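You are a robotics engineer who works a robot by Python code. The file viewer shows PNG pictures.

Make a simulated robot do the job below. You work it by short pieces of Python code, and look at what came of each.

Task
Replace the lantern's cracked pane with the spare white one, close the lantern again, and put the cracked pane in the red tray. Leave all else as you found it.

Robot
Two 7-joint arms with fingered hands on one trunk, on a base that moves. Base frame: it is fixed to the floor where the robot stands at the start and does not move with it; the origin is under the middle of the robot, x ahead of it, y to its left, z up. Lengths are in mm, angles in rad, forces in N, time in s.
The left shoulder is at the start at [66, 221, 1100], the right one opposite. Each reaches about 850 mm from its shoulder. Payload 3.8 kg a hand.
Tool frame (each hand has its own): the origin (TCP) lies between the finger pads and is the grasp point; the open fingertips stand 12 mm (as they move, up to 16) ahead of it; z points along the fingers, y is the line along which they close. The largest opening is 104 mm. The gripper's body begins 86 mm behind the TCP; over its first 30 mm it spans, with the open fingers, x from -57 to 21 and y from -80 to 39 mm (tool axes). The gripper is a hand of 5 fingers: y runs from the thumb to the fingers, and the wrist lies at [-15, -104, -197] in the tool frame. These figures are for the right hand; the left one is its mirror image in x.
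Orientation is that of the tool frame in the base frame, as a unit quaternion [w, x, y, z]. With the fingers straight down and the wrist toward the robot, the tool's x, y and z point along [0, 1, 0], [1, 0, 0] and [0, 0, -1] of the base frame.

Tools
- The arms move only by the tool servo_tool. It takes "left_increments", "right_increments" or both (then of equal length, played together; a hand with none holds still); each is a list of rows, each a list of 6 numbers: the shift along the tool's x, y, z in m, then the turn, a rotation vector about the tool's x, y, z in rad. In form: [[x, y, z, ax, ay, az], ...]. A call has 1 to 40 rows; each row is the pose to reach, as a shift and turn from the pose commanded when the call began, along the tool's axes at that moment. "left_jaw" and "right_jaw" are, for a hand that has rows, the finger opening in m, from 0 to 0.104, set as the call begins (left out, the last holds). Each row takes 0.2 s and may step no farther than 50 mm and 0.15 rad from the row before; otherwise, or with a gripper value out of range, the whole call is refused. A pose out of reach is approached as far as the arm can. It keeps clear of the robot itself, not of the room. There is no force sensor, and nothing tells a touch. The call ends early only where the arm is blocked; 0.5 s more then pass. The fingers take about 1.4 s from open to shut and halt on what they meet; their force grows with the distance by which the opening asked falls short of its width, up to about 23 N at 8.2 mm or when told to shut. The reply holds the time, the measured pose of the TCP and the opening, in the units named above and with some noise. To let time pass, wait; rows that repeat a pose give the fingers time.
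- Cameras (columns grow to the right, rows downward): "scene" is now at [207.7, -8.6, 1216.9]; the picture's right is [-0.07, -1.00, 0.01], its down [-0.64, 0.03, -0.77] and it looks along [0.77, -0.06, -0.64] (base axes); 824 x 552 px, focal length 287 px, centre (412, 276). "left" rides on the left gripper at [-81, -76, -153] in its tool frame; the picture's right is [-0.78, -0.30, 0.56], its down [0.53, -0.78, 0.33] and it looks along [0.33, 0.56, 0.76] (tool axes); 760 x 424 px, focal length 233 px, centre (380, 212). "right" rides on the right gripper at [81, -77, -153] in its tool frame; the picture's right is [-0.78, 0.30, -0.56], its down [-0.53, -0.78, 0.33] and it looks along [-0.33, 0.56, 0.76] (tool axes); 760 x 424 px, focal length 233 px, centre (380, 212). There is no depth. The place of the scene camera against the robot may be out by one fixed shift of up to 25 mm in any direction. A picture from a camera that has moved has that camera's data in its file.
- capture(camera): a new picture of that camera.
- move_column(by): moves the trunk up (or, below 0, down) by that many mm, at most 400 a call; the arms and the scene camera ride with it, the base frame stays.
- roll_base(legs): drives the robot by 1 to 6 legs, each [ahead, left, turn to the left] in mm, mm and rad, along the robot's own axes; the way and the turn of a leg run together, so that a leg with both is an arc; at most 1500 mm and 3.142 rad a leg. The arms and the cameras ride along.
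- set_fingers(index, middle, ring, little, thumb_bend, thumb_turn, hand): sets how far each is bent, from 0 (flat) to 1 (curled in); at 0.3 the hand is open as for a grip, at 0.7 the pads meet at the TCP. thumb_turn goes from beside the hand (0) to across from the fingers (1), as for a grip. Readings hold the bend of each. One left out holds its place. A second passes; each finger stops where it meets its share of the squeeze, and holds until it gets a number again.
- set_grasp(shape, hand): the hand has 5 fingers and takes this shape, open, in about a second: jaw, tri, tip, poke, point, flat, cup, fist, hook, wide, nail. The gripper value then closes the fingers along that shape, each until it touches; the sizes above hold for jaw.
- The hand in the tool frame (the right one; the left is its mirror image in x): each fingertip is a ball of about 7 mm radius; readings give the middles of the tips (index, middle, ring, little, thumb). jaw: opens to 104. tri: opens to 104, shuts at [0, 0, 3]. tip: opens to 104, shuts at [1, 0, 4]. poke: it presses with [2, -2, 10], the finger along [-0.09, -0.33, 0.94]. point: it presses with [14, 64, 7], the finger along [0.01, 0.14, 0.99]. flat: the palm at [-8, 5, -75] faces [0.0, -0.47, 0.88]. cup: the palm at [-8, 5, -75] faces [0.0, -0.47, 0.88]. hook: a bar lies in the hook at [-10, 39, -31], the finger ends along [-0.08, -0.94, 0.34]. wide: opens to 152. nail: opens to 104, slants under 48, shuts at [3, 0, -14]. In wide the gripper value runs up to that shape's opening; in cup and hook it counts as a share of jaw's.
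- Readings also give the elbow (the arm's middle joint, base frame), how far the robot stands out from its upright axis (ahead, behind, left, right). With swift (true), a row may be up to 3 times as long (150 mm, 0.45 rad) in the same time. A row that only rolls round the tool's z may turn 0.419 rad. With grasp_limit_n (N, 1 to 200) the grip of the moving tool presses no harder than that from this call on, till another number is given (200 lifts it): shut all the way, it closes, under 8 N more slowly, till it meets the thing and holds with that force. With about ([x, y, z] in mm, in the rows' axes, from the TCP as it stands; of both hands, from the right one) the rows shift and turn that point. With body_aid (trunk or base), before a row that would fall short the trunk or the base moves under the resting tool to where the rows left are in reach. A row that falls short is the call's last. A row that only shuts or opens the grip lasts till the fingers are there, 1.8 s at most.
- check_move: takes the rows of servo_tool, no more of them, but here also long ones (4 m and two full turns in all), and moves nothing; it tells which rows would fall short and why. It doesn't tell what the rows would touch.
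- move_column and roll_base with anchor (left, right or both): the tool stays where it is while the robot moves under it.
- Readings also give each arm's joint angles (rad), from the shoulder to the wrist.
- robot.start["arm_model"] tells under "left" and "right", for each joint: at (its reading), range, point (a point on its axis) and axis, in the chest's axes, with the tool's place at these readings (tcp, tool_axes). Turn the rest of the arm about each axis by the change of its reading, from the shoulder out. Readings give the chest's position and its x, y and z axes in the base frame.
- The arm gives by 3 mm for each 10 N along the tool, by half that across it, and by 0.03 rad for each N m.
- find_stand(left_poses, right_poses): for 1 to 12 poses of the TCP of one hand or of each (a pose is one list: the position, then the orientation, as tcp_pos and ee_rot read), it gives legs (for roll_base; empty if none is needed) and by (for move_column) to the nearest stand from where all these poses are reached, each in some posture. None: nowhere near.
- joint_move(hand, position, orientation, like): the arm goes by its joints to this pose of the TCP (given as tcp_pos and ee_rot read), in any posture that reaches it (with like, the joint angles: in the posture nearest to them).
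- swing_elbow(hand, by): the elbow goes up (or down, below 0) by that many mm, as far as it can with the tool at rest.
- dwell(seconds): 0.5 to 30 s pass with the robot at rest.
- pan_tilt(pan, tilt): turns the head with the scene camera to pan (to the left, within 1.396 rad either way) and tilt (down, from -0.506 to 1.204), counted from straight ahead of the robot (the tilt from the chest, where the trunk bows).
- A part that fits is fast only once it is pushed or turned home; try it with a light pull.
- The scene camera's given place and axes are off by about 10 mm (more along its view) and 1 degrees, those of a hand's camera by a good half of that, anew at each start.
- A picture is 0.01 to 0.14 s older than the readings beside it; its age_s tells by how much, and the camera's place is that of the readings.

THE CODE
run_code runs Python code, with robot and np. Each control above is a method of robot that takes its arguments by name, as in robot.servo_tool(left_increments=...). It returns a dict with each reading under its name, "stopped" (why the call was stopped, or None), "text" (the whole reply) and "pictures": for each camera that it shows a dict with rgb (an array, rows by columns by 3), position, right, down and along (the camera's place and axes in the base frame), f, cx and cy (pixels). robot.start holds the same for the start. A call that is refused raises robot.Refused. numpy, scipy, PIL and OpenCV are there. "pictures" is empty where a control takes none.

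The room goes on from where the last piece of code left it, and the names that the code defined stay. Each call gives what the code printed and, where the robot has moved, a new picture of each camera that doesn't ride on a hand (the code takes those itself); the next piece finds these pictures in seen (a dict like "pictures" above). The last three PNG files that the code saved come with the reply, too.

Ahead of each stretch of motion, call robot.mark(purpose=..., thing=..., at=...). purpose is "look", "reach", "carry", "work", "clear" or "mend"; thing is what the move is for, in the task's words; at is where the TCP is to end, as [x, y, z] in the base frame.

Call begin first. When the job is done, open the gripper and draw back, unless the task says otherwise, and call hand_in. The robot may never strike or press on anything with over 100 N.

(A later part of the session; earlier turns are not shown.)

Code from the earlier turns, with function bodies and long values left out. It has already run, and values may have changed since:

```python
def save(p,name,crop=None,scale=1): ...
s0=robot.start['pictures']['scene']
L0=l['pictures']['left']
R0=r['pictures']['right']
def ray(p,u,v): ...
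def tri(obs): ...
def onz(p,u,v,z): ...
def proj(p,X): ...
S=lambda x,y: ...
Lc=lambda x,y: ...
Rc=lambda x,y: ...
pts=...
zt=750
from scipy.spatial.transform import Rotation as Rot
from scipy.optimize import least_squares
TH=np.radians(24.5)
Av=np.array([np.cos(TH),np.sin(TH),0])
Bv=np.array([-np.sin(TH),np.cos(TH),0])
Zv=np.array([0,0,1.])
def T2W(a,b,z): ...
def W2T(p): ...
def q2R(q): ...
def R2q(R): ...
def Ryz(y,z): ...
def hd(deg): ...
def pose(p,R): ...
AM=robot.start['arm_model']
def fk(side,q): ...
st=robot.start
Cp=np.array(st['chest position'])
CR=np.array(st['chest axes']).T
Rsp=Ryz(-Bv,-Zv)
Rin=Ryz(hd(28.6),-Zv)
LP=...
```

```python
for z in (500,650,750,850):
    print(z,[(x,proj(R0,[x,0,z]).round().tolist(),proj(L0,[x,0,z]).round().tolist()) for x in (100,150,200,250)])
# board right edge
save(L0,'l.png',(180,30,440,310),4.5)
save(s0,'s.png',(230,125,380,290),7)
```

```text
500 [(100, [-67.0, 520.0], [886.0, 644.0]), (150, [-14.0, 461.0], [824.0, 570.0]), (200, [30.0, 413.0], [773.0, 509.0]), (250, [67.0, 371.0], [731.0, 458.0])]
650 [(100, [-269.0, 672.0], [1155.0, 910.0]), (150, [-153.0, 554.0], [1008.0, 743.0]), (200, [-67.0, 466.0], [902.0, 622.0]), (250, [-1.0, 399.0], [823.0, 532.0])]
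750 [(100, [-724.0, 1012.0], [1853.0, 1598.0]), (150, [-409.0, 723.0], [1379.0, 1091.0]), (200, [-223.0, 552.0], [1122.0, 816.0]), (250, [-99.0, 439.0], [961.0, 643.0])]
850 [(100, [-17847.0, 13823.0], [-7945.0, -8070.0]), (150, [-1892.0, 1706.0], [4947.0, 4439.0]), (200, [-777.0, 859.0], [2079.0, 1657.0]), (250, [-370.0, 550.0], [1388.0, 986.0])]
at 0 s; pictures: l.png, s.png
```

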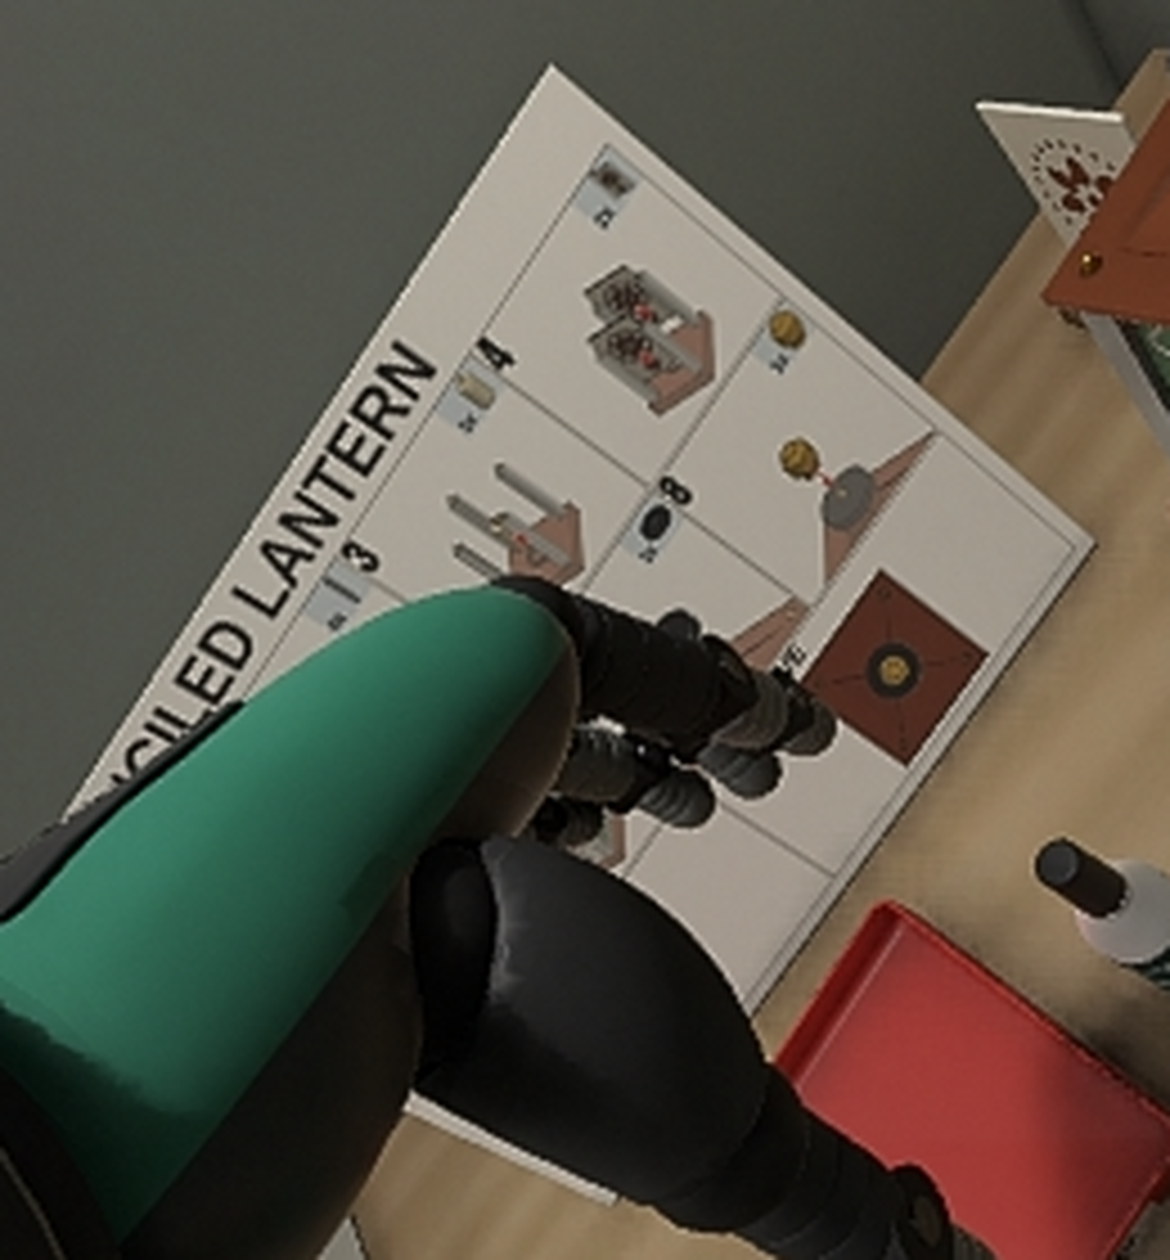

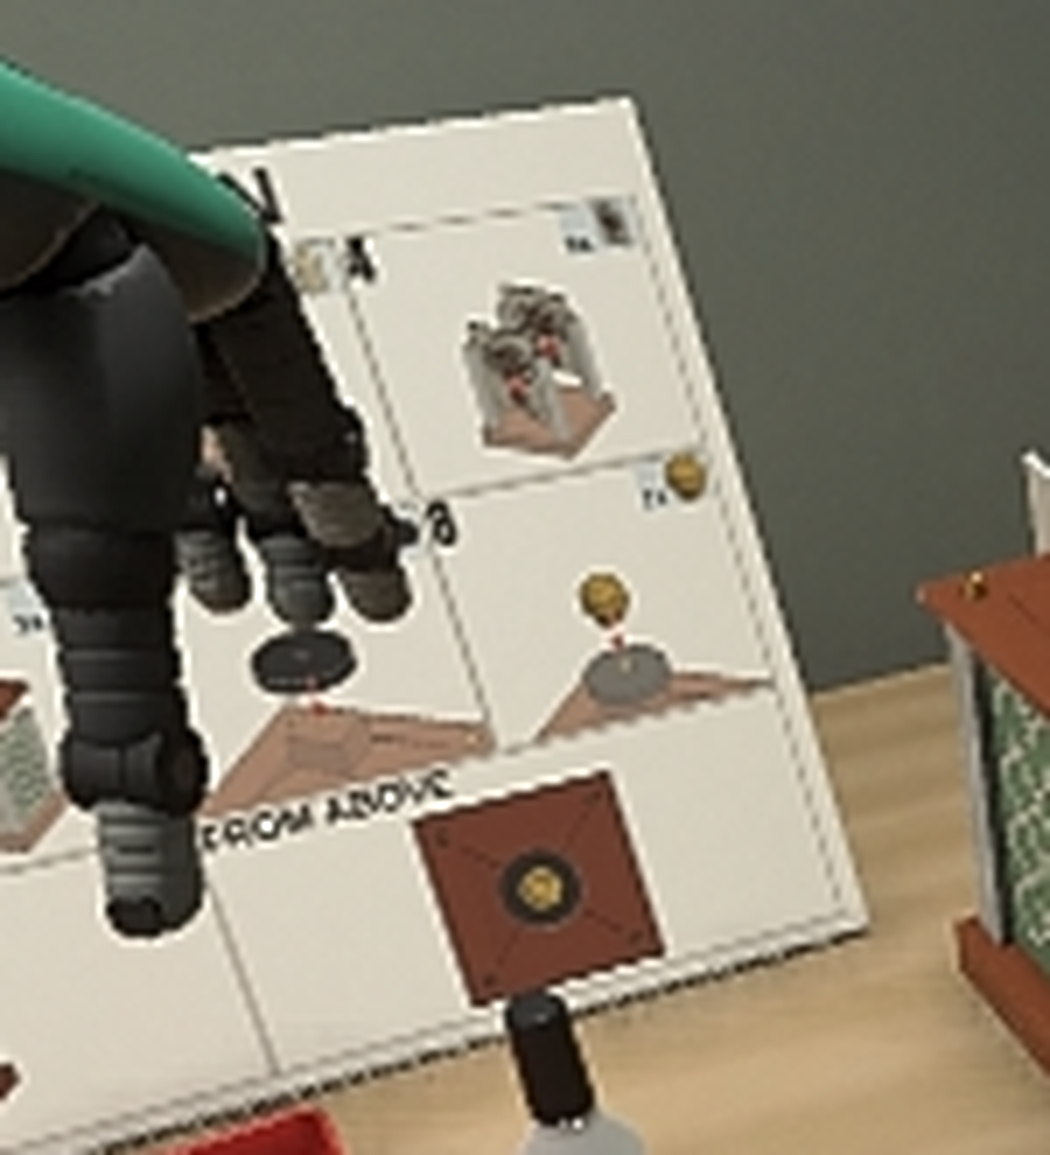

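```python
o,d=ray(L0,180+552/4.5,30+64/4.5)
for Bq in (-240,-254,-270):
    t=(Bq-o@Bv)/(d@Bv);print('board top',W2T(o+t*d))
print('board bottom',W2T(onz(L0,180+1097/4.5,30+545/4.5,752)),W2T(onz(L0,180+612/4.5,30+1203/4.5,752)))
def chest(a,b,headdeg,z=1107.,pitch=0.197,fx=27.):
    h=np.radians(headdeg);Rz=Rot.from_euler('z',h).as_matrix()
    return T2W(a,b,0)+Rz@np.array([fx,0,z]),Rz@Rot.from_euler('y',pitch).as_matrix()
def ik(side,C,p,R,q0,elbow=None,w=0.02):
    Cp_,CR_=C;pl=CR_.T@(p-Cp_);Rl=CR_.T@R
    rg=np.array(AM[side]['range']);q0=np.clip(q0,rg[:,0]+1e-3,rg[:,1]-1e-3)
    def f(q):
        pp,RR,P=fk(side,q)
        e=[(pp-pl),200*Rot.from_matrix(RR@Rl.T).as_rotvec(),w*50*(q-q0)]
        if elbow is not None: e.append(0.02*(CR_@P[3]+Cp_-elbow))
        return np.concatenate(e)
    s=least_squares(f,q0,bounds=(rg[:,0],rg[:,1]),max_nfev=60)
    pp,RR,P=fk(side,s.x)
    return s.x,np.linalg.norm(s.fun[:6]),(CR_@P.T).T+Cp_
qR0=np.array(st['right_joint angles']);qL0=np.array(st['left_joint angles'])
RP=[('in_lo',T2W(680,-348,890),Rin),('in_hi',T2W(680,-348,1045),Rin),('tray',T2W(690,10,880),Rin),('sp_hi',T2W(900,-385,1045),Rsp),('sp_lo',T2W(900,-385,870),Rsp)]
for (a,b,h,z,pt,fx) in [(280,-80,35,1107,.197,27),(280,-80,35,1200,.1,10),(280,-80,35,1280,.05,0),(280,-80,50,1200,.1,10),(280,-120,24.5,1200,.1,10)]:
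    C=chest(a,b,h,z,pt,fx);print('stand',a,b,h,z);q=qR0
    for n,p,R in RP:
        q,e,P=ik('right',C,p,R,q,elbow=T2W(400,-300,900))
        print('  ',n,round(e,1),np.round(q,2).tolist(),'elb',W2T(P[3]).round(),'wr',W2T(P[5]).round(),'sh',W2T(P[1]).round())
```

```text
board top [ 929.7 -240.  1038. ]
board top [ 982.2 -254.  1023.2]
board top [1042.3 -270.  1006.2]
board bottom [ 834.4 -252.7  752. ] [841.6 177.9 752. ]
stand 280 -80 35 1107
   in_lo 27.7 [0.14, 0.36, 0.59, 2.51, 0.66, -2.01, 0.07] elb [ 415. -399.  831.] wr [ 613. -389. 1094.] sh [ 385. -285. 1099.]
   in_hi 0.2 [0.29, 1.09, 0.73, 2.5, 1.35, -2.01, 0.67] elb [ 467. -542.  984.] wr [ 577. -371. 1242.] sh [ 385. -285. 1099.]
   tray 0.3 [1.2, 0.35, -1.2, 2.18, 0.48, -2.01, 1.46] elb [ 639. -314.  956.] wr [ 587.  -13. 1077.] sh [ 385. -285. 1099.]
   sp_hi 0.1 [2.33, 0.85, -2.0, 1.36, 1.35, -2.01, 2.05] elb [ 605. -450. 1203.] wr [ 885. -281. 1242.] sh [ 385. -285. 1099.]
   sp_lo 0.1 [1.49, 0.94, -1.28, 1.47, 0.86, -2.01, 2.12] elb [ 613. -465. 1055.] wr [ 885. -281. 1067.] sh [ 385. -285. 1099.]
stand 280 -80 35 1200
   in_lo 1.1 [2.38, 2.27, -2.57, 2.51, 0.65, -1.14, 0.6] elb [ 296. -540. 1064.] wr [ 578. -372. 1087.] sh [ 369. -288. 1196.]
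   in_hi 14.6 [2.97, 2.19, -2.42, 2.51, 1.11, -1.76, 0.54] elb [ 394. -537. 1042.] wr [ 596. -379. 1249.] sh [ 369. -288. 1196.]
   tray 0.2 [0.47, 0.17, -0.91, 2.06, -0.16, -1.81, 0.98] elb [ 494. -292.  931.] wr [ 587.  -13. 1077.] sh [ 369. -288. 1196.]
   sp_hi 0.2 [1.06, -0.05, 0.31, 1.37, -1.07, -2.01, 0.97] elb [ 619. -238. 1052.] wr [ 885. -280. 1242.] sh [ 369. -288. 1196.]
   sp_lo 0.1 [0.73, 0.1, 0.13, 1.29, -0.68, -1.86, 1.36] elb [ 567. -286.  980.] wr [ 885. -281. 1067.] sh [ 369. -288. 1196.]
stand 280 -80 35 1280
   in_lo 0.1 [1.92, 1.79, -2.57, 2.33, 0.32, -0.78, 1.23] elb [ 375. -581. 1241.] wr [ 577. -371. 1087.] sh [ 359. -290. 1278.]
   in_hi 11.0 [2.76, 2.4, -2.57, 2.51, 0.82, -1.56, 0.41] elb [ 335. -507. 1082.] wr [ 591. -378. 1244.] sh [ 359. -290. 1278.]
   tray 0.5 [0.64, 0.36, -1.23, 1.89, 0.05, -1.6, 1.34] elb [ 536. -337. 1048.] wr [ 587.  -13. 1077.] sh [ 359. -290. 1278.]
   sp_hi 0.3 [1.28, 0.83, -1.15, 1.32, 0.73, -2.01, 2.02] elb [ 601. -445. 1217.] wr [ 885. -281. 1242.] sh [ 359. -290. 1278.]
   sp_lo 0.2 [0.67, 0.2, -0.02, 1.05, -0.48, -1.72, 1.59] elb [ 557. -311. 1062.] wr [ 885. -281. 1067.] sh [ 359. -290. 1278.]
stand 280 -80 50 1200
   in_lo 21.9 [-0.18, -0.18, 1.01, 2.51, 0.53, -1.69, -0.41] elb [ 348. -262.  912.] wr [ 598. -392. 1083.] sh [ 420. -258. 1196.]
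   in_hi 34.5 [-0.28, 0.62, 1.21, 2.51, 1.17, -2.01, 0.3] elb [ 437. -464.  987.] wr [ 617. -400. 1255.] sh [ 420. -258. 1196.]
   tray 0.1 [0.08, 0.05, -0.54, 2.26, -0.47, -1.77, 0.72] elb [ 439. -250.  903.] wr [ 587.  -12. 1077.] sh [ 420. -258. 1196.]
   sp_hi 0.2 [0.94, 0.12, 0.55, 1.64, -1.15, -2.01, 0.79] elb [ 651. -203. 1024.] wr [ 885. -280. 1242.] sh [ 420. -258. 1196.]
   sp_lo 0.1 [0.49, 0.28, 0.39, 1.56, -0.6, -1.94, 1.3] elb [ 577. -285.  950.] wr [ 885. -281. 1067.] sh [ 420. -258. 1196.]
stand 280 -120 24.5 1200
   in_lo 0.1 [-0.07, -0.15, 0.15, 2.44, 0.05, -1.62, -0.26] elb [ 311. -302.  906.] wr [ 577. -370. 1087.] sh [ 329. -341. 1196.]
   in_hi 0.3 [0.43, 0.61, 0.01, 2.5, 0.7, -2.01, 0.49] elb [ 434. -508.  979.] wr [ 577. -371. 1242.] sh [ 329. -341. 1196.]
   tray 0.0 [0.4, -0.19, -0.94, 1.79, -0.36, -1.69, 0.78] elb [ 430. -263.  932.] wr [ 587.  -12. 1077.] sh [ 329. -341. 1196.]
   sp_hi 0.2 [1.18, -0.22, 0.15, 1.1, -1.01, -2.01, 1.18] elb [ 595. -280. 1086.] wr [ 885. -280. 1242.] sh [ 329. -341. 1196.]
   sp_lo 0.2 [0.91, -0.15, 0.05, 1.0, -0.81, -1.78, 1.46] elb [ 559. -298. 1019.] wr [ 885. -281. 1067.] sh [ 329. -341. 1196.]
at 0 s; pictures: none, as the robot has not moved
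```

```python
robot.mark(purpose='look',thing='room between robot and table',at=[458,-204,964])
r=robot.pan_tilt(pan=0.0,tilt=1.15)
s1=r['pictures']['scene'];print({k:v for k,v in s1.items() if k!='rgb'});print(r['text'])
save(s1,'s.png',None,2)
```

```text
Traceback (most recent call last):
  File "code8", line 4, in <module>
    s1=r['pictures']['scene'];print({k:v for k,v in s1.items() if k!='rgb'});print(r['text'])
       ~~~~~~~~~~~~~^^^^^^^^^
KeyError: 'scene'
at 1 s; pictures: scene
```

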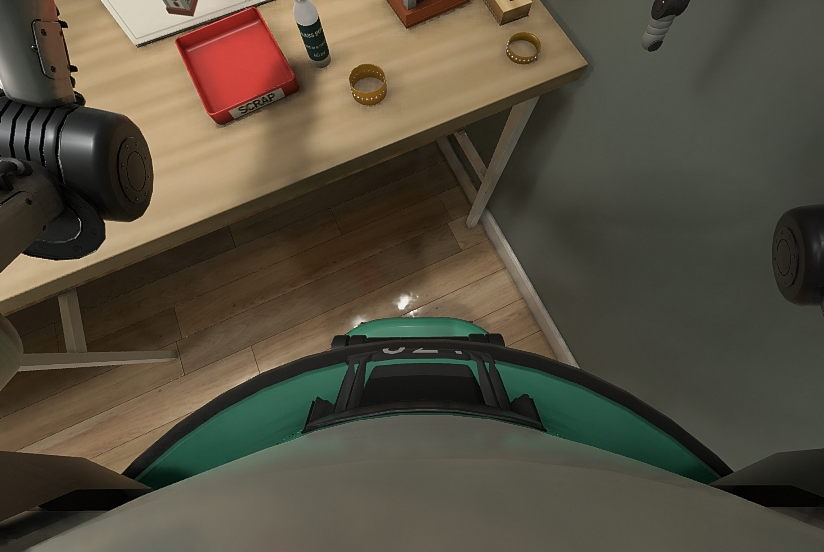

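```python
s1=seen['scene'];print({k:v for k,v in s1.items() if k!='rgb'});print(r['text'])
print('left leg foot',W2T(onz(s1,176,356,0)),'right',W2T(onz(s1,471,227,0)))
print('edge',W2T(onz(s1,587,64,750)),W2T(onz(s1,0,303,750)))
for z in (200,300,400): print('base front',onz(s1,415,317,z),onz(s1,335,338,z),onz(s1,500,338,z))
for z in (1100,1000,900,750): print('chest sil',onz(s1,415,339,z))
# does find_stand respect the table?
for a in (900,1000,1100):
    print(a,robot.find_stand(right_poses=[pose(T2W(a,-200,1000),Rsp)],left_poses=[pose(T2W(a,200,1000),Ryz(Bv,-Zv))])['text'])
```

```text
{'position': array([ 145.5,   -0. , 1159.8]), 'right': array([ 0., -1.,  0.]), 'down': array([-1. ,  0. , -0.2]), 'along': array([ 0.2,  0. , -1. ]), 'f': 286.7, 'cx': 412.0, 'cy': 276.0, 'age_s': 0.043}
clock: 1.4
left_tcp_pos: [567.7, 171.0, 1011.0]
left_ee_rot: [0.0, 0.707, 0.707, 0.0]
left_width: 103.5
left_shape: jaw
left_bend: [0.3, 0.3, 0.3, 0.3, 0.3, 0.97]
left_fingertips: [[-6.2, 58.3, 2.8], [11.2, 59.3, 3.5], [27.7, 60.4, -0.4], [43.2, 56.4, -18.8], [-0.9, -59.1, 2.5]]
left_joint angles: [1.087, 0.298, -0.302, 1.88, 0.391, -2.007, 0.408]
left_elbow: [304.4, 299.0, 943.9]
right_tcp_pos: [457.6, -203.9, 964.3]
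right_ee_rot: [-0.001, 0.708, 0.707, -0.001]
right_width: 103.5
right_shape: jaw
right_bend: [0.3, 0.3, 0.3, 0.3, 0.3, 0.97]
right_fingertips: [[6.3, 57.8, 3.0], [-10.9, 58.8, 4.3], [-27.6, 59.1, 0.2], [-42.6, 57.3, -19.3], [0.0, -58.8, 2.0]]
right_joint angles: [0.766, 0.635, -0.227, 2.354, 0.665, -2.005, 0.648]
right_elbow: [218.9, -387.8, 912.6]
trunk travel left (down, up): [-183.0, 274.0]
robot x, y, heading: [0.2, 3.1, -0.0]
stands out: [645.0, 351.0, 365.0, 464.0]
chest position: [27.1, -0.9, 1107.1]
chest axes: [[0.9807, 0.0, -0.1955], [0.0, 1.0, 0.0], [0.1955, 0.0, 0.9807]]
head pan, tilt: [0.0, 1.148]
left leg foot [464.9 799.8   0. ] right [ 466.4 -492.6    0. ]
edge [ 439.3 -539.9  750. ] [427.  455.3 750. ]
base front [225.8 -10.  200. ] [157.5 252.  200. ] [ 157.5 -288.   200. ]
base front [217.4  -8.9 300. ] [156.3 225.7 300. ] [ 156.3 -258.   300. ]
base front [209.1  -7.9 400. ] [155.  199.5 400. ] [ 155. -228.  400.]
chest sil [ 146.1   -0.6 1100. ]
chest sil [ 147.    -1.6 1000. ]
chest sil [147.9  -2.7 900. ]
chest sil [149.3  -4.2 750. ]
900 legs: [[300.0, 150.0, 0.0], [0.0, 0.0, 0.262]]
by: -100.0
1000 legs: None
by: None
1100 legs: None
by: None
at 1 s; pictures: scene
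```

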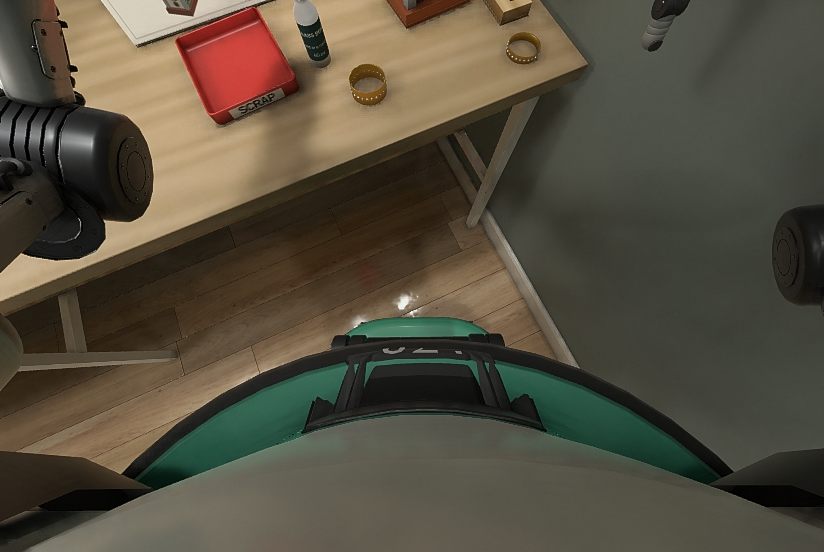

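```python
np.set_printoptions(precision=2)
La=hd(28.6);Lb=hd(118.6)
def Rroof(t): t=np.radians(t);return Ryz(La,-Lb*np.cos(t)-Zv*np.sin(t))
LPs=[('grasp',np.array([807,-11,935.]),Rroof(30)),('up',np.array([807,-11,985.]),Rroof(30)),('park',T2W(640,150,1000),Rroof(30)),('park2',T2W(640,230,960),Rroof(30))]
for (a,b,h,z,pt,fx) in [(300,40,24.5,1215,.12,15),(300,20,24.5,1215,.12,15),(300,20,15,1215,.12,15),(300,0,24.5,1260,.08,10)]:
    C=chest(a,b,h,z,pt,fx);print('stand',a,b,h,z);q=qR0
    for n,p,R in RP:
        q,e,P=ik('right',C,p,R,q,elbow=T2W(400,-300,900))
        print('  ',n,round(e,1),np.round(q,2).tolist(),'elb',W2T(P[3]).round(),'wr',W2T(P[5]).round(),'sh',W2T(P[1]).round())
    q=qL0
    for n,p,R in LPs:
        q,e,P=ik('left',C,p,R,q,elbow=T2W(500,300,900))
        print('  L',n,round(e,1),np.round(q,2).tolist(),'elb',W2T(P[3]).round(),'wr',W2T(P[5]).round(),'sh',W2T(P[1]).round())
```

```text
stand 300 40 24.5 1215
   in_lo 0.1 [-0.09, 0.16, 0.62, 2.27, 0.59, -1.58, -0.4] elb [ 319. -245.  926.] wr [ 577. -370. 1087.] sh [ 354. -181. 1210.]
   in_hi 0.1 [0.23, 0.48, 0.65, 2.36, 0.81, -2.01, -0.09] elb [ 405. -333.  964.] wr [ 577. -370. 1242.] sh [ 354. -181. 1210.]
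   tray 0.0 [0.27, 0.33, -0.79, 2.27, -0.11, -1.67, 0.76] elb [ 417. -255.  933.] wr [ 587.  -12. 1077.] sh [ 354. -181. 1210.]
   sp_hi 0.2 [1.08, 0.23, 0.0, 1.23, -0.56, -2.01, 1.09] elb [ 604. -248. 1072.] wr [ 885. -280. 1242.] sh [ 354. -181. 1210.]
   sp_lo 0.2 [0.83, 0.31, -0.14, 1.11, -0.32, -1.75, 1.42] elb [ 559. -266. 1018.] wr [ 885. -280. 1067.] sh [ 354. -181. 1210.]
  L grasp 0.1 [0.68, -0.35, -1.2, 1.23, -0.27, -0.75, 1.98] elb [504. 135. 992.] wr [ 613. -174. 1021.] sh [ 354.  261. 1210.]
  L up 0.1 [0.74, -0.36, -1.18, 1.33, -0.18, -0.87, 1.92] elb [ 517.  133. 1002.] wr [ 613. -174. 1071.] sh [ 354.  261. 1210.]
  L park 22.2 [-0.26, -0.21, 0.36, 2.51, 1.05, -1.53, 0.28] elb [274. 211. 933.] wr [ 546.  336. 1069.] sh [ 354.  261. 1210.]
  L park2 0.2 [-0.08, -0.4, 0.73, 2.43, 1.06, -1.82, 0.04] elb [321. 165. 935.] wr [ 523.  401. 1046.] sh [ 354.  261. 1210.]
stand 300 20 24.5 1215
   in_lo 0.1 [-0.1, 0.12, 0.58, 2.31, 0.54, -1.59, -0.38] elb [ 317. -252.  924.] wr [ 577. -370. 1087.] sh [ 354. -201. 1210.]
   in_hi 0.1 [0.22, 0.48, 0.6, 2.4, 0.8, -2.01, -0.04] elb [ 404. -351.  963.] wr [ 577. -370. 1242.] sh [ 354. -201. 1210.]
   tray 0.0 [0.28, 0.26, -0.83, 2.23, -0.16, -1.68, 0.76] elb [ 420. -255.  930.] wr [ 587.  -12. 1077.] sh [ 354. -201. 1210.]
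   sp_hi 0.2 [1.08, 0.15, 0.05, 1.25, -0.67, -2.01, 1.07] elb [ 607. -246. 1068.] wr [ 885. -280. 1242.] sh [ 354. -201. 1210.]
   sp_lo 0.1 [0.82, 0.25, -0.11, 1.13, -0.39, -1.77, 1.41] elb [ 560. -271. 1013.] wr [ 885. -280. 1067.] sh [ 354. -201. 1210.]
  L grasp 0.1 [0.67, -0.27, -1.21, 1.33, -0.24, -0.78, 1.96] elb [507. 135. 983.] wr [ 613. -174. 1021.] sh [ 354.  241. 1210.]
  L up 0.1 [0.74, -0.29, -1.19, 1.42, -0.16, -0.9, 1.91] elb [521. 133. 994.] wr [ 613. -174. 1071.] sh [ 354.  241. 1210.]
  L park 17.7 [-0.23, -0.21, 0.44, 2.51, 1.1, -1.58, 0.27] elb [279. 194. 931.] wr [ 541.  334. 1072.] sh [ 354.  241. 1210.]
  L park2 0.2 [0.02, -0.4, 0.84, 2.39, 1.06, -1.91, 0.01] elb [346. 147. 932.] wr [ 523.  401. 1046.] sh [ 354.  241. 1210.]
stand 300 20 15 1215
   in_lo 0.1 [0.04, 0.15, 0.33, 2.22, 0.47, -1.59, -0.36] elb [ 314. -261.  922.] wr [ 577. -370. 1087.] sh [ 317. -207. 1210.]
   in_hi 0.1 [0.42, 0.39, 0.31, 2.3, 0.67, -2.01, -0.07] elb [ 402. -343.  965.] wr [ 577. -370. 1242.] sh [ 317. -207. 1210.]
   tray 0.0 [0.42, 0.19, -0.97, 2.11, -0.09, -1.65, 0.76] elb [ 414. -255.  938.] wr [ 587.  -12. 1077.] sh [ 317. -207. 1210.]
   sp_hi 0.2 [1.24, 0.11, -0.27, 1.0, -0.38, -1.98, 1.27] elb [ 584. -277. 1109.] wr [ 885. -280. 1242.] sh [ 317. -207. 1210.]
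   sp_lo 0.2 [1.02, 0.09, -0.28, 0.85, -0.37, -1.67, 1.47] elb [ 556. -266. 1051.] wr [ 885. -280. 1067.] sh [ 317. -207. 1210.]
  L grasp 0.1 [0.6, -0.15, -1.08, 1.48, -0.3, -0.85, 1.95] elb [521. 137. 964.] wr [ 613. -174. 1021.] sh [ 390.  229. 1210.]
  L up 0.1 [0.66, -0.16, -1.06, 1.57, -0.23, -0.97, 1.9] elb [534. 131. 974.] wr [ 613. -174. 1071.] sh [ 390.  229. 1210.]
  L park 31.1 [-0.23, -0.33, 0.73, 2.51, 1.24, -1.67, 0.18] elb [303. 168. 937.] wr [ 552.  346. 1059.] sh [ 390.  229. 1210.]
  L park2 0.2 [-0.02, -0.4, 1.08, 2.43, 1.2, -1.91, 0.01] elb [350. 144. 932.] wr [ 523.  401. 1046.] sh [ 390.  229. 1210.]
stand 300 0 24.5 1260
   in_lo 0.1 [2.11, 1.86, -2.57, 2.26, 0.67, -0.7, 0.73] elb [ 300. -506. 1205.] wr [ 577. -370. 1087.] sh [ 349. -221. 1257.]
   in_hi 0.6 [2.95, 2.43, -2.57, 2.43, 0.91, -1.62, 0.17] elb [ 316. -424. 1047.] wr [ 576. -371. 1242.] sh [ 349. -221. 1257.]
   tray 0.1 [0.35, 0.33, -0.99, 2.09, -0.12, -1.57, 0.96] elb [ 441. -294.  988.] wr [ 587.  -12. 1077.] sh [ 349. -221. 1257.]
   sp_hi 0.4 [1.24, 0.67, -0.92, 1.24, 0.48, -2.01, 1.76] elb [ 579. -385. 1176.] wr [ 885. -281. 1242.] sh [ 349. -221. 1257.]
   sp_lo 0.2 [0.78, 0.24, -0.21, 1.01, -0.33, -1.69, 1.54] elb [ 556. -285. 1058.] wr [ 885. -280. 1067.] sh [ 349. -221. 1257.]
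  L grasp 0.1 [0.58, -0.21, -1.21, 1.3, -0.3, -0.67, 2.0] elb [ 492.  132. 1017.] wr [ 613. -174. 1021.] sh [ 349.  221. 1257.]
  L up 0.1 [0.63, -0.21, -1.2, 1.41, -0.2, -0.8, 1.94] elb [ 506.  134. 1025.] wr [ 613. -174. 1071.] sh [ 349.  221. 1257.]
  L park 0.2 [-0.37, -0.23, 0.46, 2.47, 1.09, -1.49, 0.14] elb [250. 167. 986.] wr [ 523.  321. 1086.] sh [ 349.  221. 1257.]
  L park2 0.2 [0.01, -0.4, 0.91, 2.23, 1.03, -1.89, -0.14] elb [349. 129. 978.] wr [ 523.  401. 1046.] sh [ 349.  221. 1257.]
at 1 s; pictures: none, as the robot has not moved
```

```python
robot.mark(purpose='reach',thing='lantern',at=[458,-204,1094])
r=robot.move_column(by=130)
print(r['text'])
L1=robot.capture(camera='left')['pictures']['left'];R1=robot.capture(camera='right')['pictures']['right'];st1=r
save(L1,'l.png',scale=2);save(R1,'r.png',scale=2)
```

```text
clock: 3.6
left_tcp_pos: [569.9, 171.4, 1139.3]
left_ee_rot: [-0.002, 0.707, 0.707, -0.001]
left_width: 103.5
left_shape: jaw
left_bend: [0.3, 0.3, 0.3, 0.3, 0.3, 0.97]
left_fingertips: [[-6.2, 58.3, 2.8], [11.2, 59.3, 3.5], [27.7, 60.4, -0.4], [43.2, 56.4, -18.8], [-0.9, -59.1, 2.5]]
left_joint angles: [0.986, 0.253, -0.302, 1.719, 0.339, -1.911, 0.349]
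left_elbow: [272.3, 285.8, 1088.2]
right_tcp_pos: [458.8, -203.8, 1093.3]
right_ee_rot: [-0.002, 0.708, 0.707, -0.001]
right_width: 103.5
right_shape: jaw
right_bend: [0.3, 0.3, 0.3, 0.3, 0.3, 0.97]
right_fingertips: [[6.3, 57.8, 3.0], [-10.9, 58.8, 4.3], [-27.6, 59.1, 0.2], [-42.6, 57.3, -19.3], [0.0, -58.8, 2.0]]
right_joint angles: [0.681, 0.62, -0.288, 2.213, 0.627, -1.922, 0.604]
right_elbow: [189.3, -382.7, 1058.1]
trunk travel left (down, up): [-313.0, 144.0]
robot x, y, heading: [0.2, 3.1, -0.0]
stands out: [645.0, 351.0, 352.0, 459.0]
chest position: [-12.3, -0.4, 1240.6]
chest axes: [[0.9983, 0.0, -0.0579], [0.0, 1.0, 0.0], [0.0579, 0.0, 0.9983]]
head pan, tilt: [0.0, 1.148]
at 4 s; pictures: scene, l.png, r.png
```

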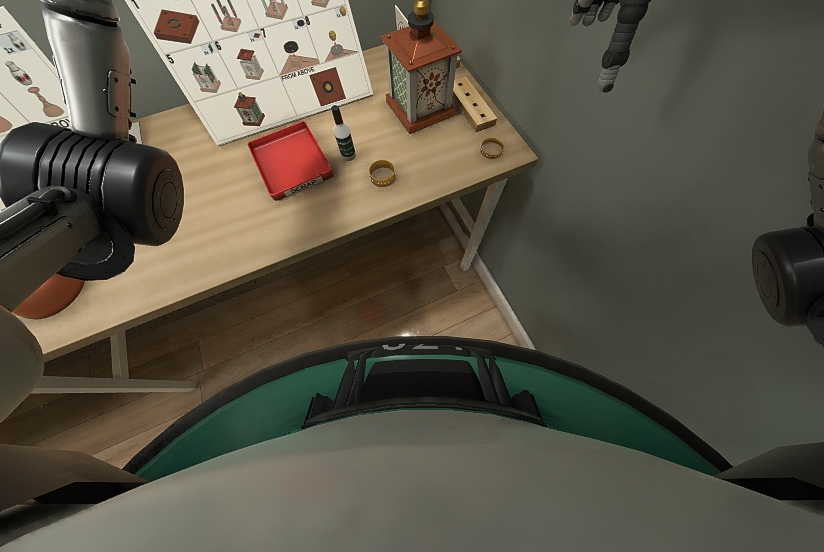

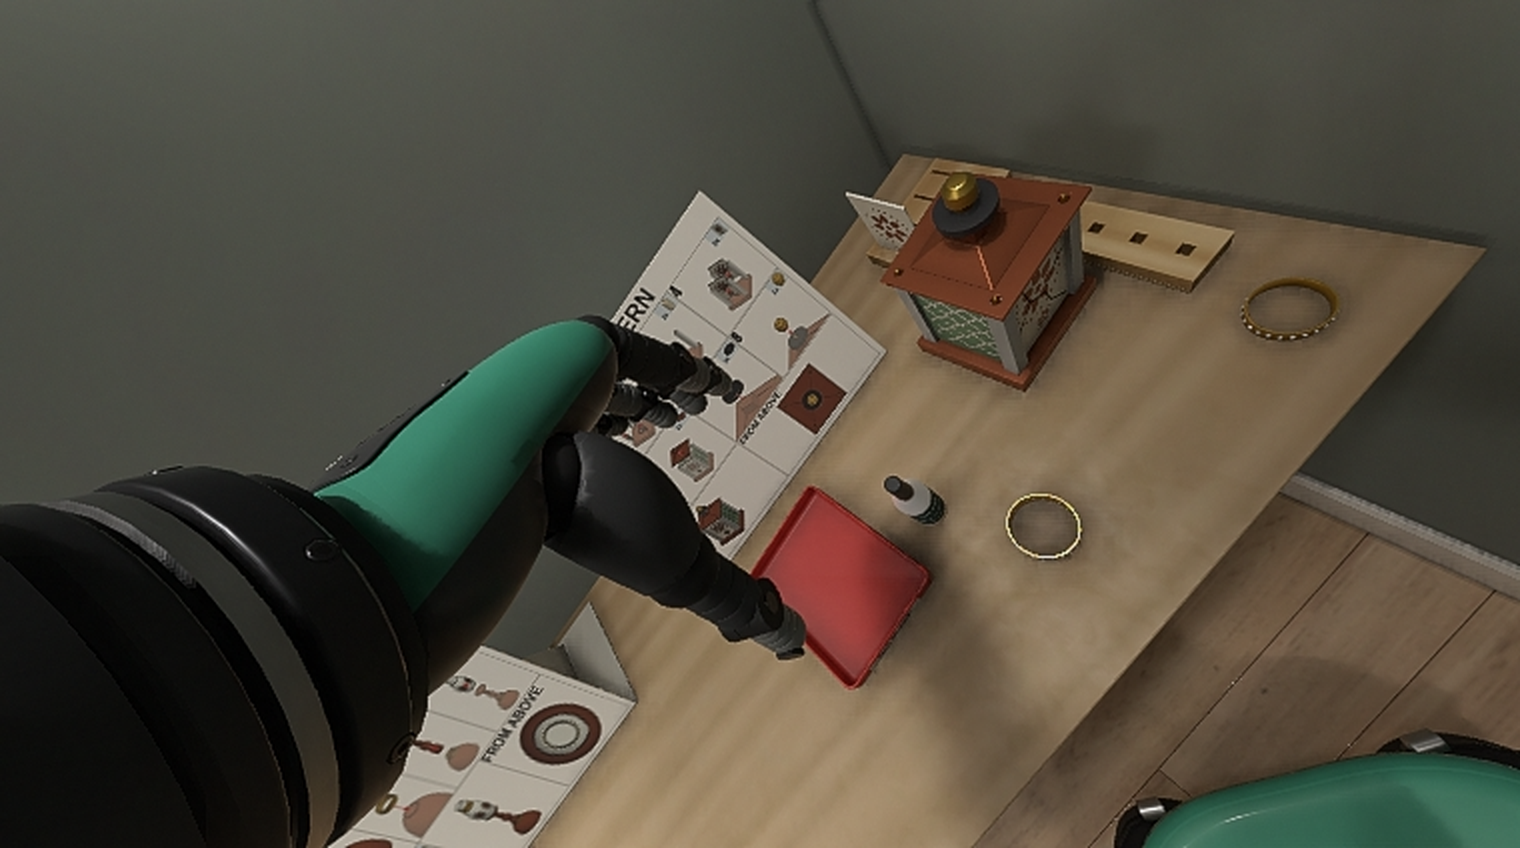

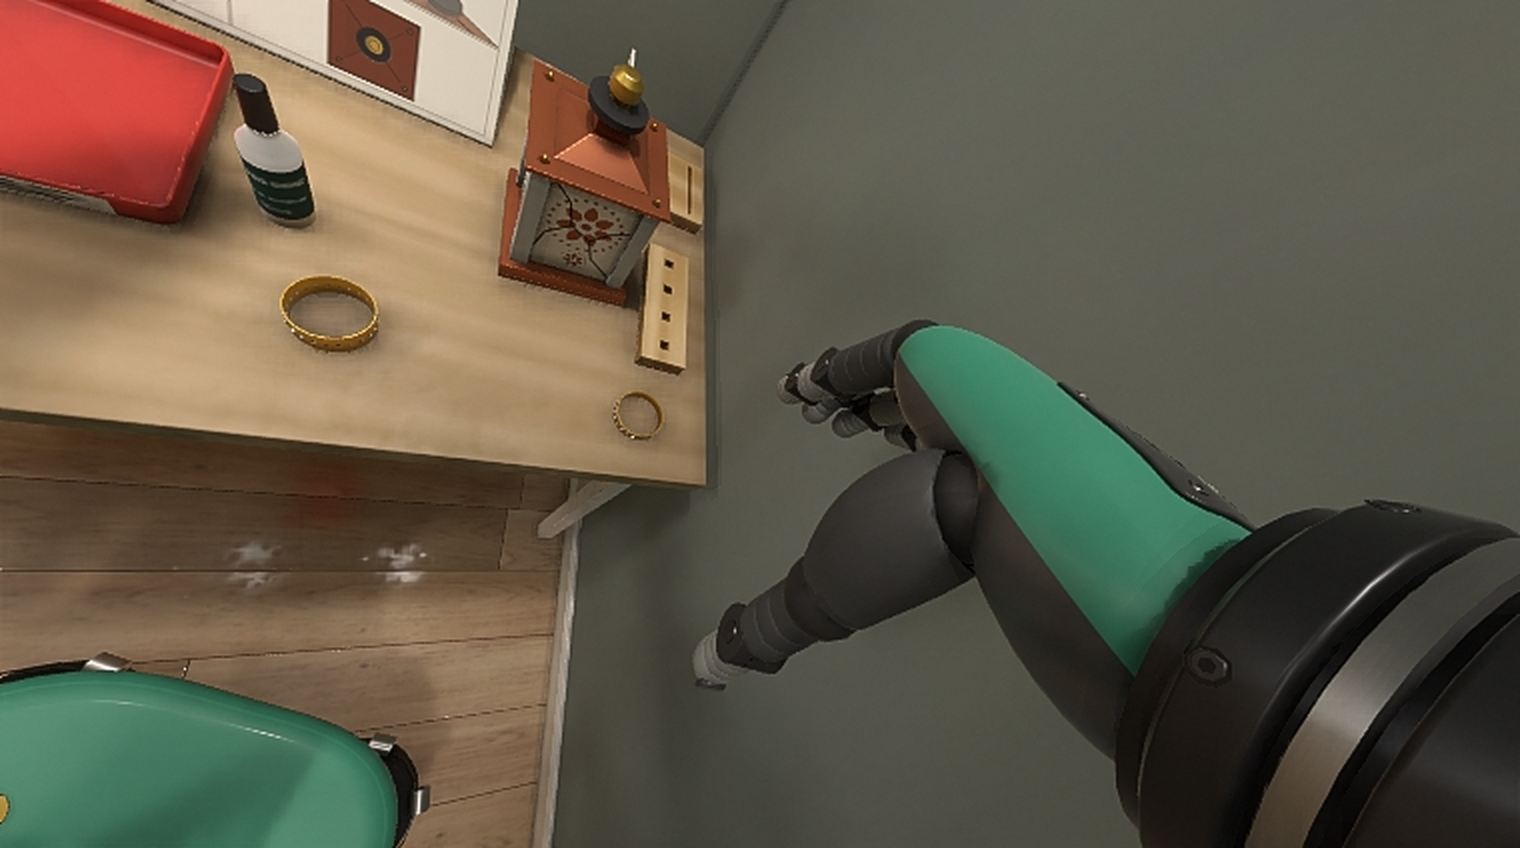

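```python
for a in (820,860,890,920):
    f=robot.find_stand(right_poses=[pose(T2W(a,-200,1000),Rsp),pose(T2W(a,-200,1150),Rsp)],left_poses=[pose(T2W(a,250,1000),Ryz(Bv,-Zv)),pose(T2W(a,250,1150),Ryz(Bv,-Zv))])
    print(a,f['legs'],f['by'],W2T([f['legs'][0][0],f['legs'][0][1],0]) if f['legs'] else '')
print(robot.find_stand(right_poses=LP,left_poses=[pose(p,R) for n,p,R in LPs[:2]])['text'])
for (a,b,h,z,pt,fx) in [(310,20,24.5,1240,.058,-12),(310,0,24.5,1240,.058,-12),(305,0,30,1240,.058,-12)]:
    C=chest(a,b,h,z,pt,fx);print('stand',a,b,h,z);q=np.array([0,.2,.5,2.2,.5,-1.6,-.3])
    for n,p,R in RP:
        q,e,P=ik('right',C,p,R,q,elbow=T2W(400,-300,900))
        print('  ',n,round(e,1),np.round(q,2).tolist(),'elb',W2T(P[3]).round(),'wr',W2T(P[5]).round(),'sh',W2T(P[1]).round())
    q=qL0
    for n,p,R in LPs:
        q,e,P=ik('left',C,p,R,q,elbow=T2W(500,300,900))
        print('  L',n,round(e,1),np.round(q,2).tolist(),'elb',W2T(P[3]).round(),'wr',W2T(P[5]).round(),'sh',W2T(P[1]).round())
save(L1,'l.png',(410,65,570,205),8);save(R1,'r.png',(235,15,365,165),8)
s2=seen['scene']
```

```text
820 [[225.0, 75.0, 0.0], [0.0, 0.0, 0.524]] -100.0 [235.84 -25.06   0.  ]
860 None None 
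890 None None 
920 None None 
legs: [[225.0, 150.0, 0.0], [0.0, 0.0, 0.524]]
by: -200.0
stand 310 20 24.5 1240
   in_lo 0.1 [-0.13, 0.08, 0.55, 2.22, 0.48, -1.52, -0.44] elb [ 309. -239.  948.] wr [ 577. -370. 1087.] sh [ 338. -201. 1238.]
   in_hi 0.0 [0.21, 0.3, 0.57, 2.36, 0.59, -2.01, -0.21] elb [ 404. -302.  970.] wr [ 577. -370. 1242.] sh [ 338. -201. 1238.]
   tray 0.0 [0.21, 0.27, -0.81, 2.14, -0.15, -1.58, 0.76] elb [ 402. -257.  957.] wr [ 587.  -12. 1077.] sh [ 338. -201. 1238.]
   sp_hi 0.2 [1.03, 0.28, -0.15, 1.15, -0.4, -1.99, 1.25] elb [ 587. -277. 1102.] wr [ 885. -280. 1242.] sh [ 338. -201. 1238.]
   sp_lo 0.2 [0.82, 0.24, -0.15, 0.95, -0.37, -1.66, 1.48] elb [ 556. -266. 1053.] wr [ 885. -280. 1067.] sh [ 338. -201. 1238.]
  L grasp 0.1 [0.62, -0.29, -1.2, 1.21, -0.26, -0.68, 1.99] elb [ 491.  132. 1013.] wr [ 613. -174. 1021.] sh [ 338.  241. 1238.]
  L up 0.1 [0.68, -0.28, -1.19, 1.33, -0.16, -0.8, 1.93] elb [ 505.  133. 1022.] wr [ 613. -174. 1071.] sh [ 338.  241. 1238.]
  L park 0.2 [-0.36, -0.19, 0.37, 2.5, 1.02, -1.46, 0.24] elb [244. 196. 963.] wr [ 523.  320. 1086.] sh [ 338.  241. 1238.]
  L park2 0.2 [-0.04, -0.4, 0.81, 2.29, 1.01, -1.85, -0.06] elb [332. 147. 960.] wr [ 523.  401. 1046.] sh [ 338.  241. 1238.]
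stand 310 0 24.5 1240
   in_lo 0.1 [-0.14, 0.03, 0.5, 2.26, 0.43, -1.52, -0.42] elb [ 307. -245.  947.] wr [ 577. -370. 1087.] sh [ 338. -221. 1238.]
   in_hi 0.1 [0.2, 0.29, 0.52, 2.4, 0.57, -2.01, -0.16] elb [ 402. -317.  968.] wr [ 577. -370. 1242.] sh [ 338. -221. 1238.]
   tray 0.0 [0.22, 0.2, -0.84, 2.09, -0.2, -1.59, 0.77] elb [ 405. -258.  955.] wr [ 587.  -12. 1077.] sh [ 338. -221. 1238.]
   sp_hi 0.2 [1.02, 0.21, -0.12, 1.17, -0.47, -2.01, 1.24] elb [ 589. -280. 1098.] wr [ 885. -280. 1242.] sh [ 338. -221. 1238.]
   sp_lo 0.2 [0.81, 0.19, -0.12, 0.97, -0.43, -1.68, 1.48] elb [ 556. -272. 1049.] wr [ 885. -280. 1067.] sh [ 338. -221. 1238.]
  L grasp 0.1 [0.61, -0.21, -1.21, 1.31, -0.23, -0.7, 1.98] elb [ 493.  132. 1005.] wr [ 613. -174. 1021.] sh [ 338.  221. 1238.]
  L up 0.1 [0.67, -0.21, -1.19, 1.42, -0.14, -0.82, 1.93] elb [ 507.  133. 1015.] wr [ 613. -174. 1071.] sh [ 338.  221. 1238.]
  L park 0.2 [-0.32, -0.2, 0.45, 2.48, 1.07, -1.52, 0.22] elb [255. 177. 960.] wr [ 523.  320. 1086.] sh [ 338.  221. 1238.]
  L park2 0.1 [0.03, -0.37, 0.89, 2.25, 1.02, -1.91, -0.08] elb [348. 136. 957.] wr [ 523.  401. 1046.] sh [ 338.  221. 1238.]
stand 305 0 30 1240
   in_lo 0.1 [-0.19, 0.01, 0.63, 2.3, 0.47, -1.51, -0.43] elb [ 308. -241.  949.] wr [ 577. -370. 1087.] sh [ 354. -217. 1238.]
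   in_hi 0.1 [0.11, 0.31, 0.67, 2.44, 0.63, -2.01, -0.15] elb [ 403. -320.  967.] wr [ 577. -370. 1242.] sh [ 354. -217. 1238.]
   tray 0.0 [0.16, 0.23, -0.75, 2.15, -0.23, -1.6, 0.77] elb [ 408. -259.  952.] wr [ 587.  -12. 1077.] sh [ 354. -217. 1238.]
   sp_hi 0.2 [0.95, 0.23, 0.06, 1.27, -0.61, -2.01, 1.14] elb [ 598. -261. 1081.] wr [ 885. -280. 1242.] sh [ 354. -217. 1238.]
   sp_lo 0.2 [0.72, 0.26, -0.02, 1.09, -0.43, -1.72, 1.45] elb [ 557. -272. 1034.] wr [ 885. -280. 1067.] sh [ 354. -217. 1238.]
  L grasp 0.1 [0.65, -0.29, -1.27, 1.21, -0.18, -0.64, 1.97] elb [ 480.  127. 1018.] wr [ 613. -174. 1021.] sh [ 311.  223. 1238.]
  L up 0.1 [0.72, -0.29, -1.26, 1.32, -0.08, -0.77, 1.92] elb [ 495.  130. 1029.] wr [ 613. -174. 1071.] sh [ 311.  223. 1238.]
  L park 0.2 [-0.25, -0.12, 0.32, 2.41, 1.04, -1.49, 0.27] elb [251. 192. 952.] wr [ 523.  320. 1086.] sh [ 311.  223. 1238.]
  L park2 0.1 [0.04, -0.35, 0.74, 2.19, 0.97, -1.87, -0.06] elb [337. 144. 956.] wr [ 523.  400. 1046.] sh [ 311.  223. 1238.]
at 4 s; pictures: scene, l.png, r.png
```

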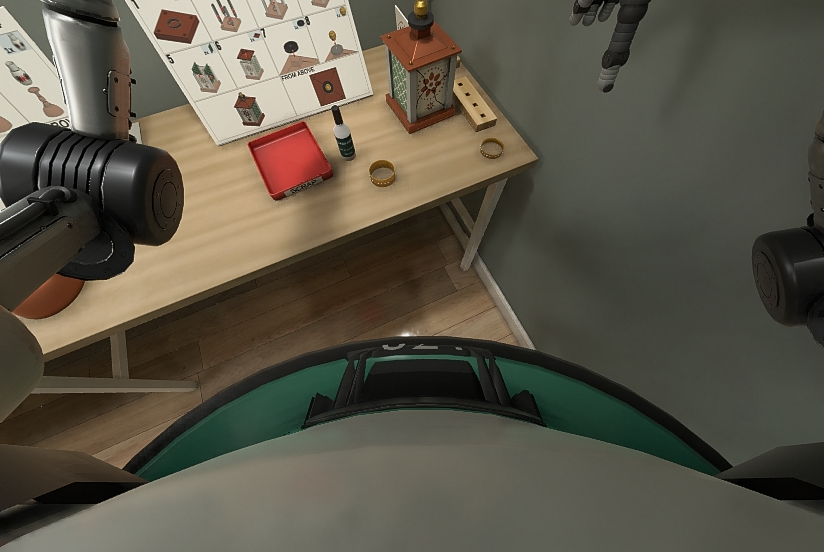

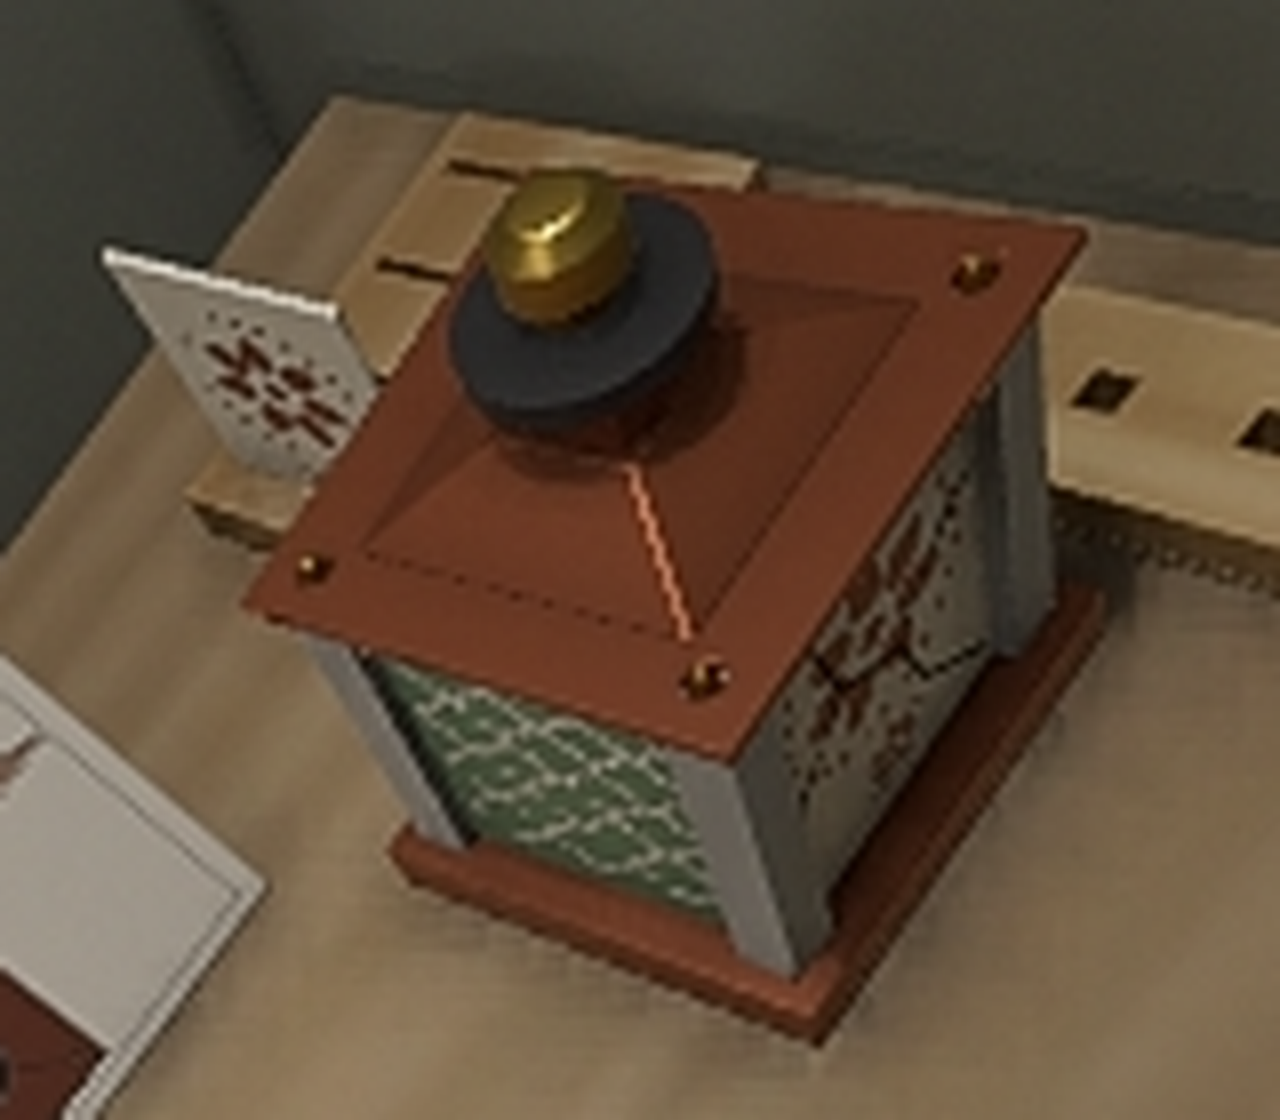

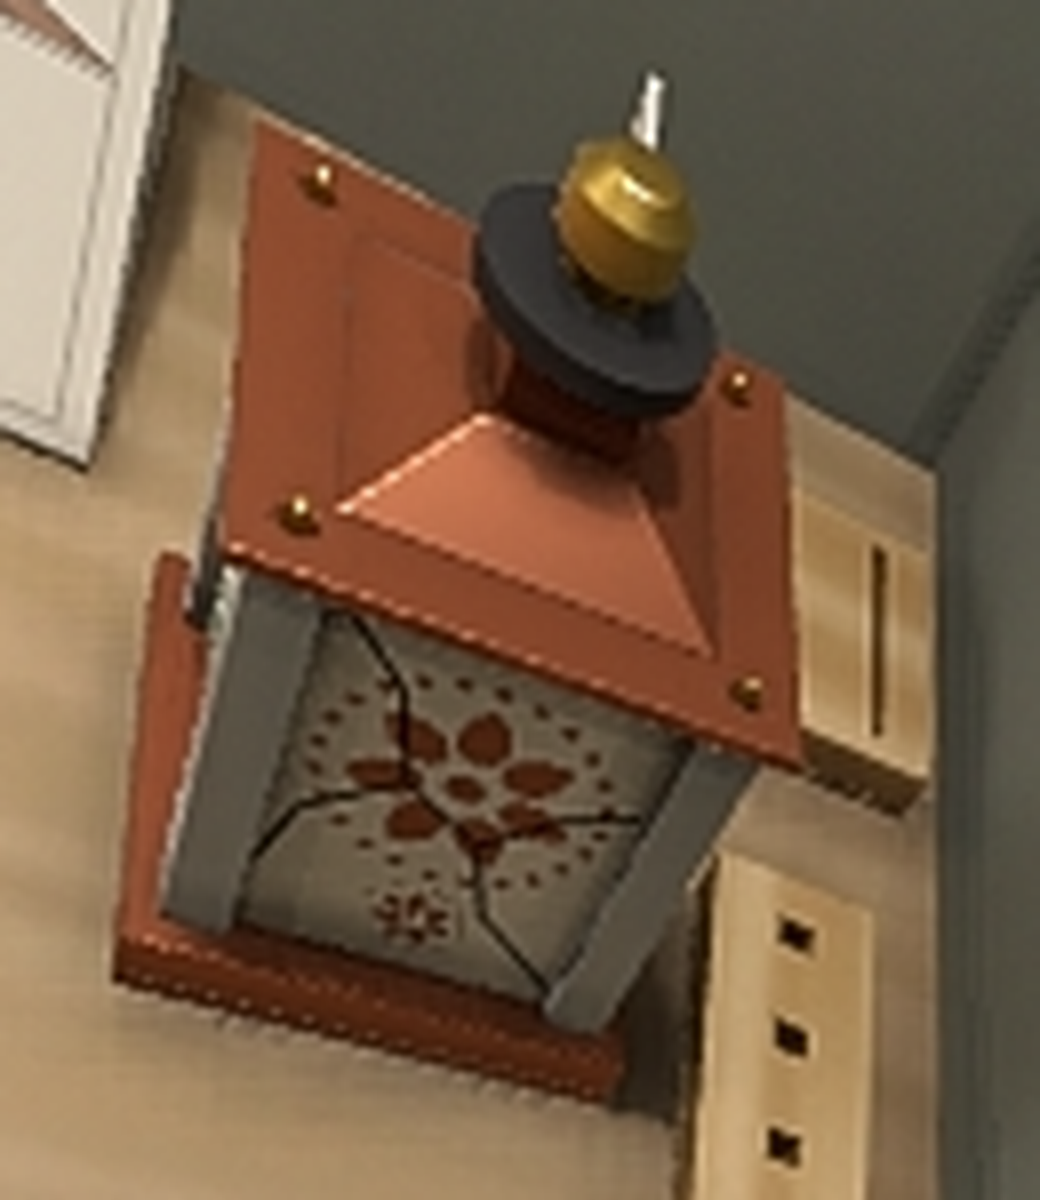

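```python
L1c=lambda x,y:(L1,410+x/8,65+y/8)
R1c=lambda x,y:(R1,235+x/8,15+y/8)
for k,o in {'far':[Lc(67,293),L1c(106,256),R1c(655,76)],'near':[Lc(243,303),L1c(334,310)],'board':[(L0,180+552/4.5,30+64/4.5),(L1,699/2,191/2)]}.items():
    X,e=tri(o);print(k,W2T(X),e)
Rf=Ryz(-Zv*0.8+Av*0.6,Av*0.8+Zv*0.6)
Rf=Ryz(Zv*0.6+Av*0.8,Av*0.6-Zv*0.8)
for z in (1300,1500,1650):
  for a in (900,960,1020,1080):
    Rf=Ryz(Zv*0.8+Av*0.6,Av*0.8-Zv*0.6)
    f=robot.find_stand(right_poses=[pose(T2W(a,-150,z),Rf)],left_poses=[pose(T2W(a,290,z),Rf)])
    print(z,a,f['legs'],f['by'],W2T([f['legs'][0][0],f['legs'][0][1],0]) if f['legs'] else '')
```

```text
far [ 934.36 -372.76  883.76] [2.14 2.32 4.44]
near [ 846.13 -374.72  884.69] [0.58 0.58]
board [ 984.28 -253.98 1022.65] [0.54 0.54]
1300 900 [[225.0, 75.0, 0.0], [0.0, 0.0, 0.262]] 0.0 [235.84 -25.06   0.  ]
1300 960 [[225.0, 225.0, 0.0], [0.0, 0.0, 0.262]] -200.0 [298.05 111.44   0.  ]
1300 1020 [[225.0, 300.0, 0.0], [0.0, 0.0, 0.524]] -200.0 [329.15 179.68   0.  ]
1300 1080 [[225.0, 300.0, 0.0], [0.0, 0.0, 0.262]] -200.0 [329.15 179.68   0.  ]
1500 900 [[225.0, 75.0, 0.0], [0.0, 0.0, 0.262]] 100.0 [235.84 -25.06   0.  ]
1500 960 [[225.0, 75.0, 0.0], [0.0, 0.0, 0.262]] 100.0 [235.84 -25.06   0.  ]
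1500 1020 None None 
1500 1080 None None 
1650 900 [[225.0, 75.0, 0.0], [0.0, 0.0, 0.262]] 100.0 [235.84 -25.06   0.  ]
1650 960 None None 
1650 1020 None None 
1650 1080 None None
at 4 s; pictures: scene
```

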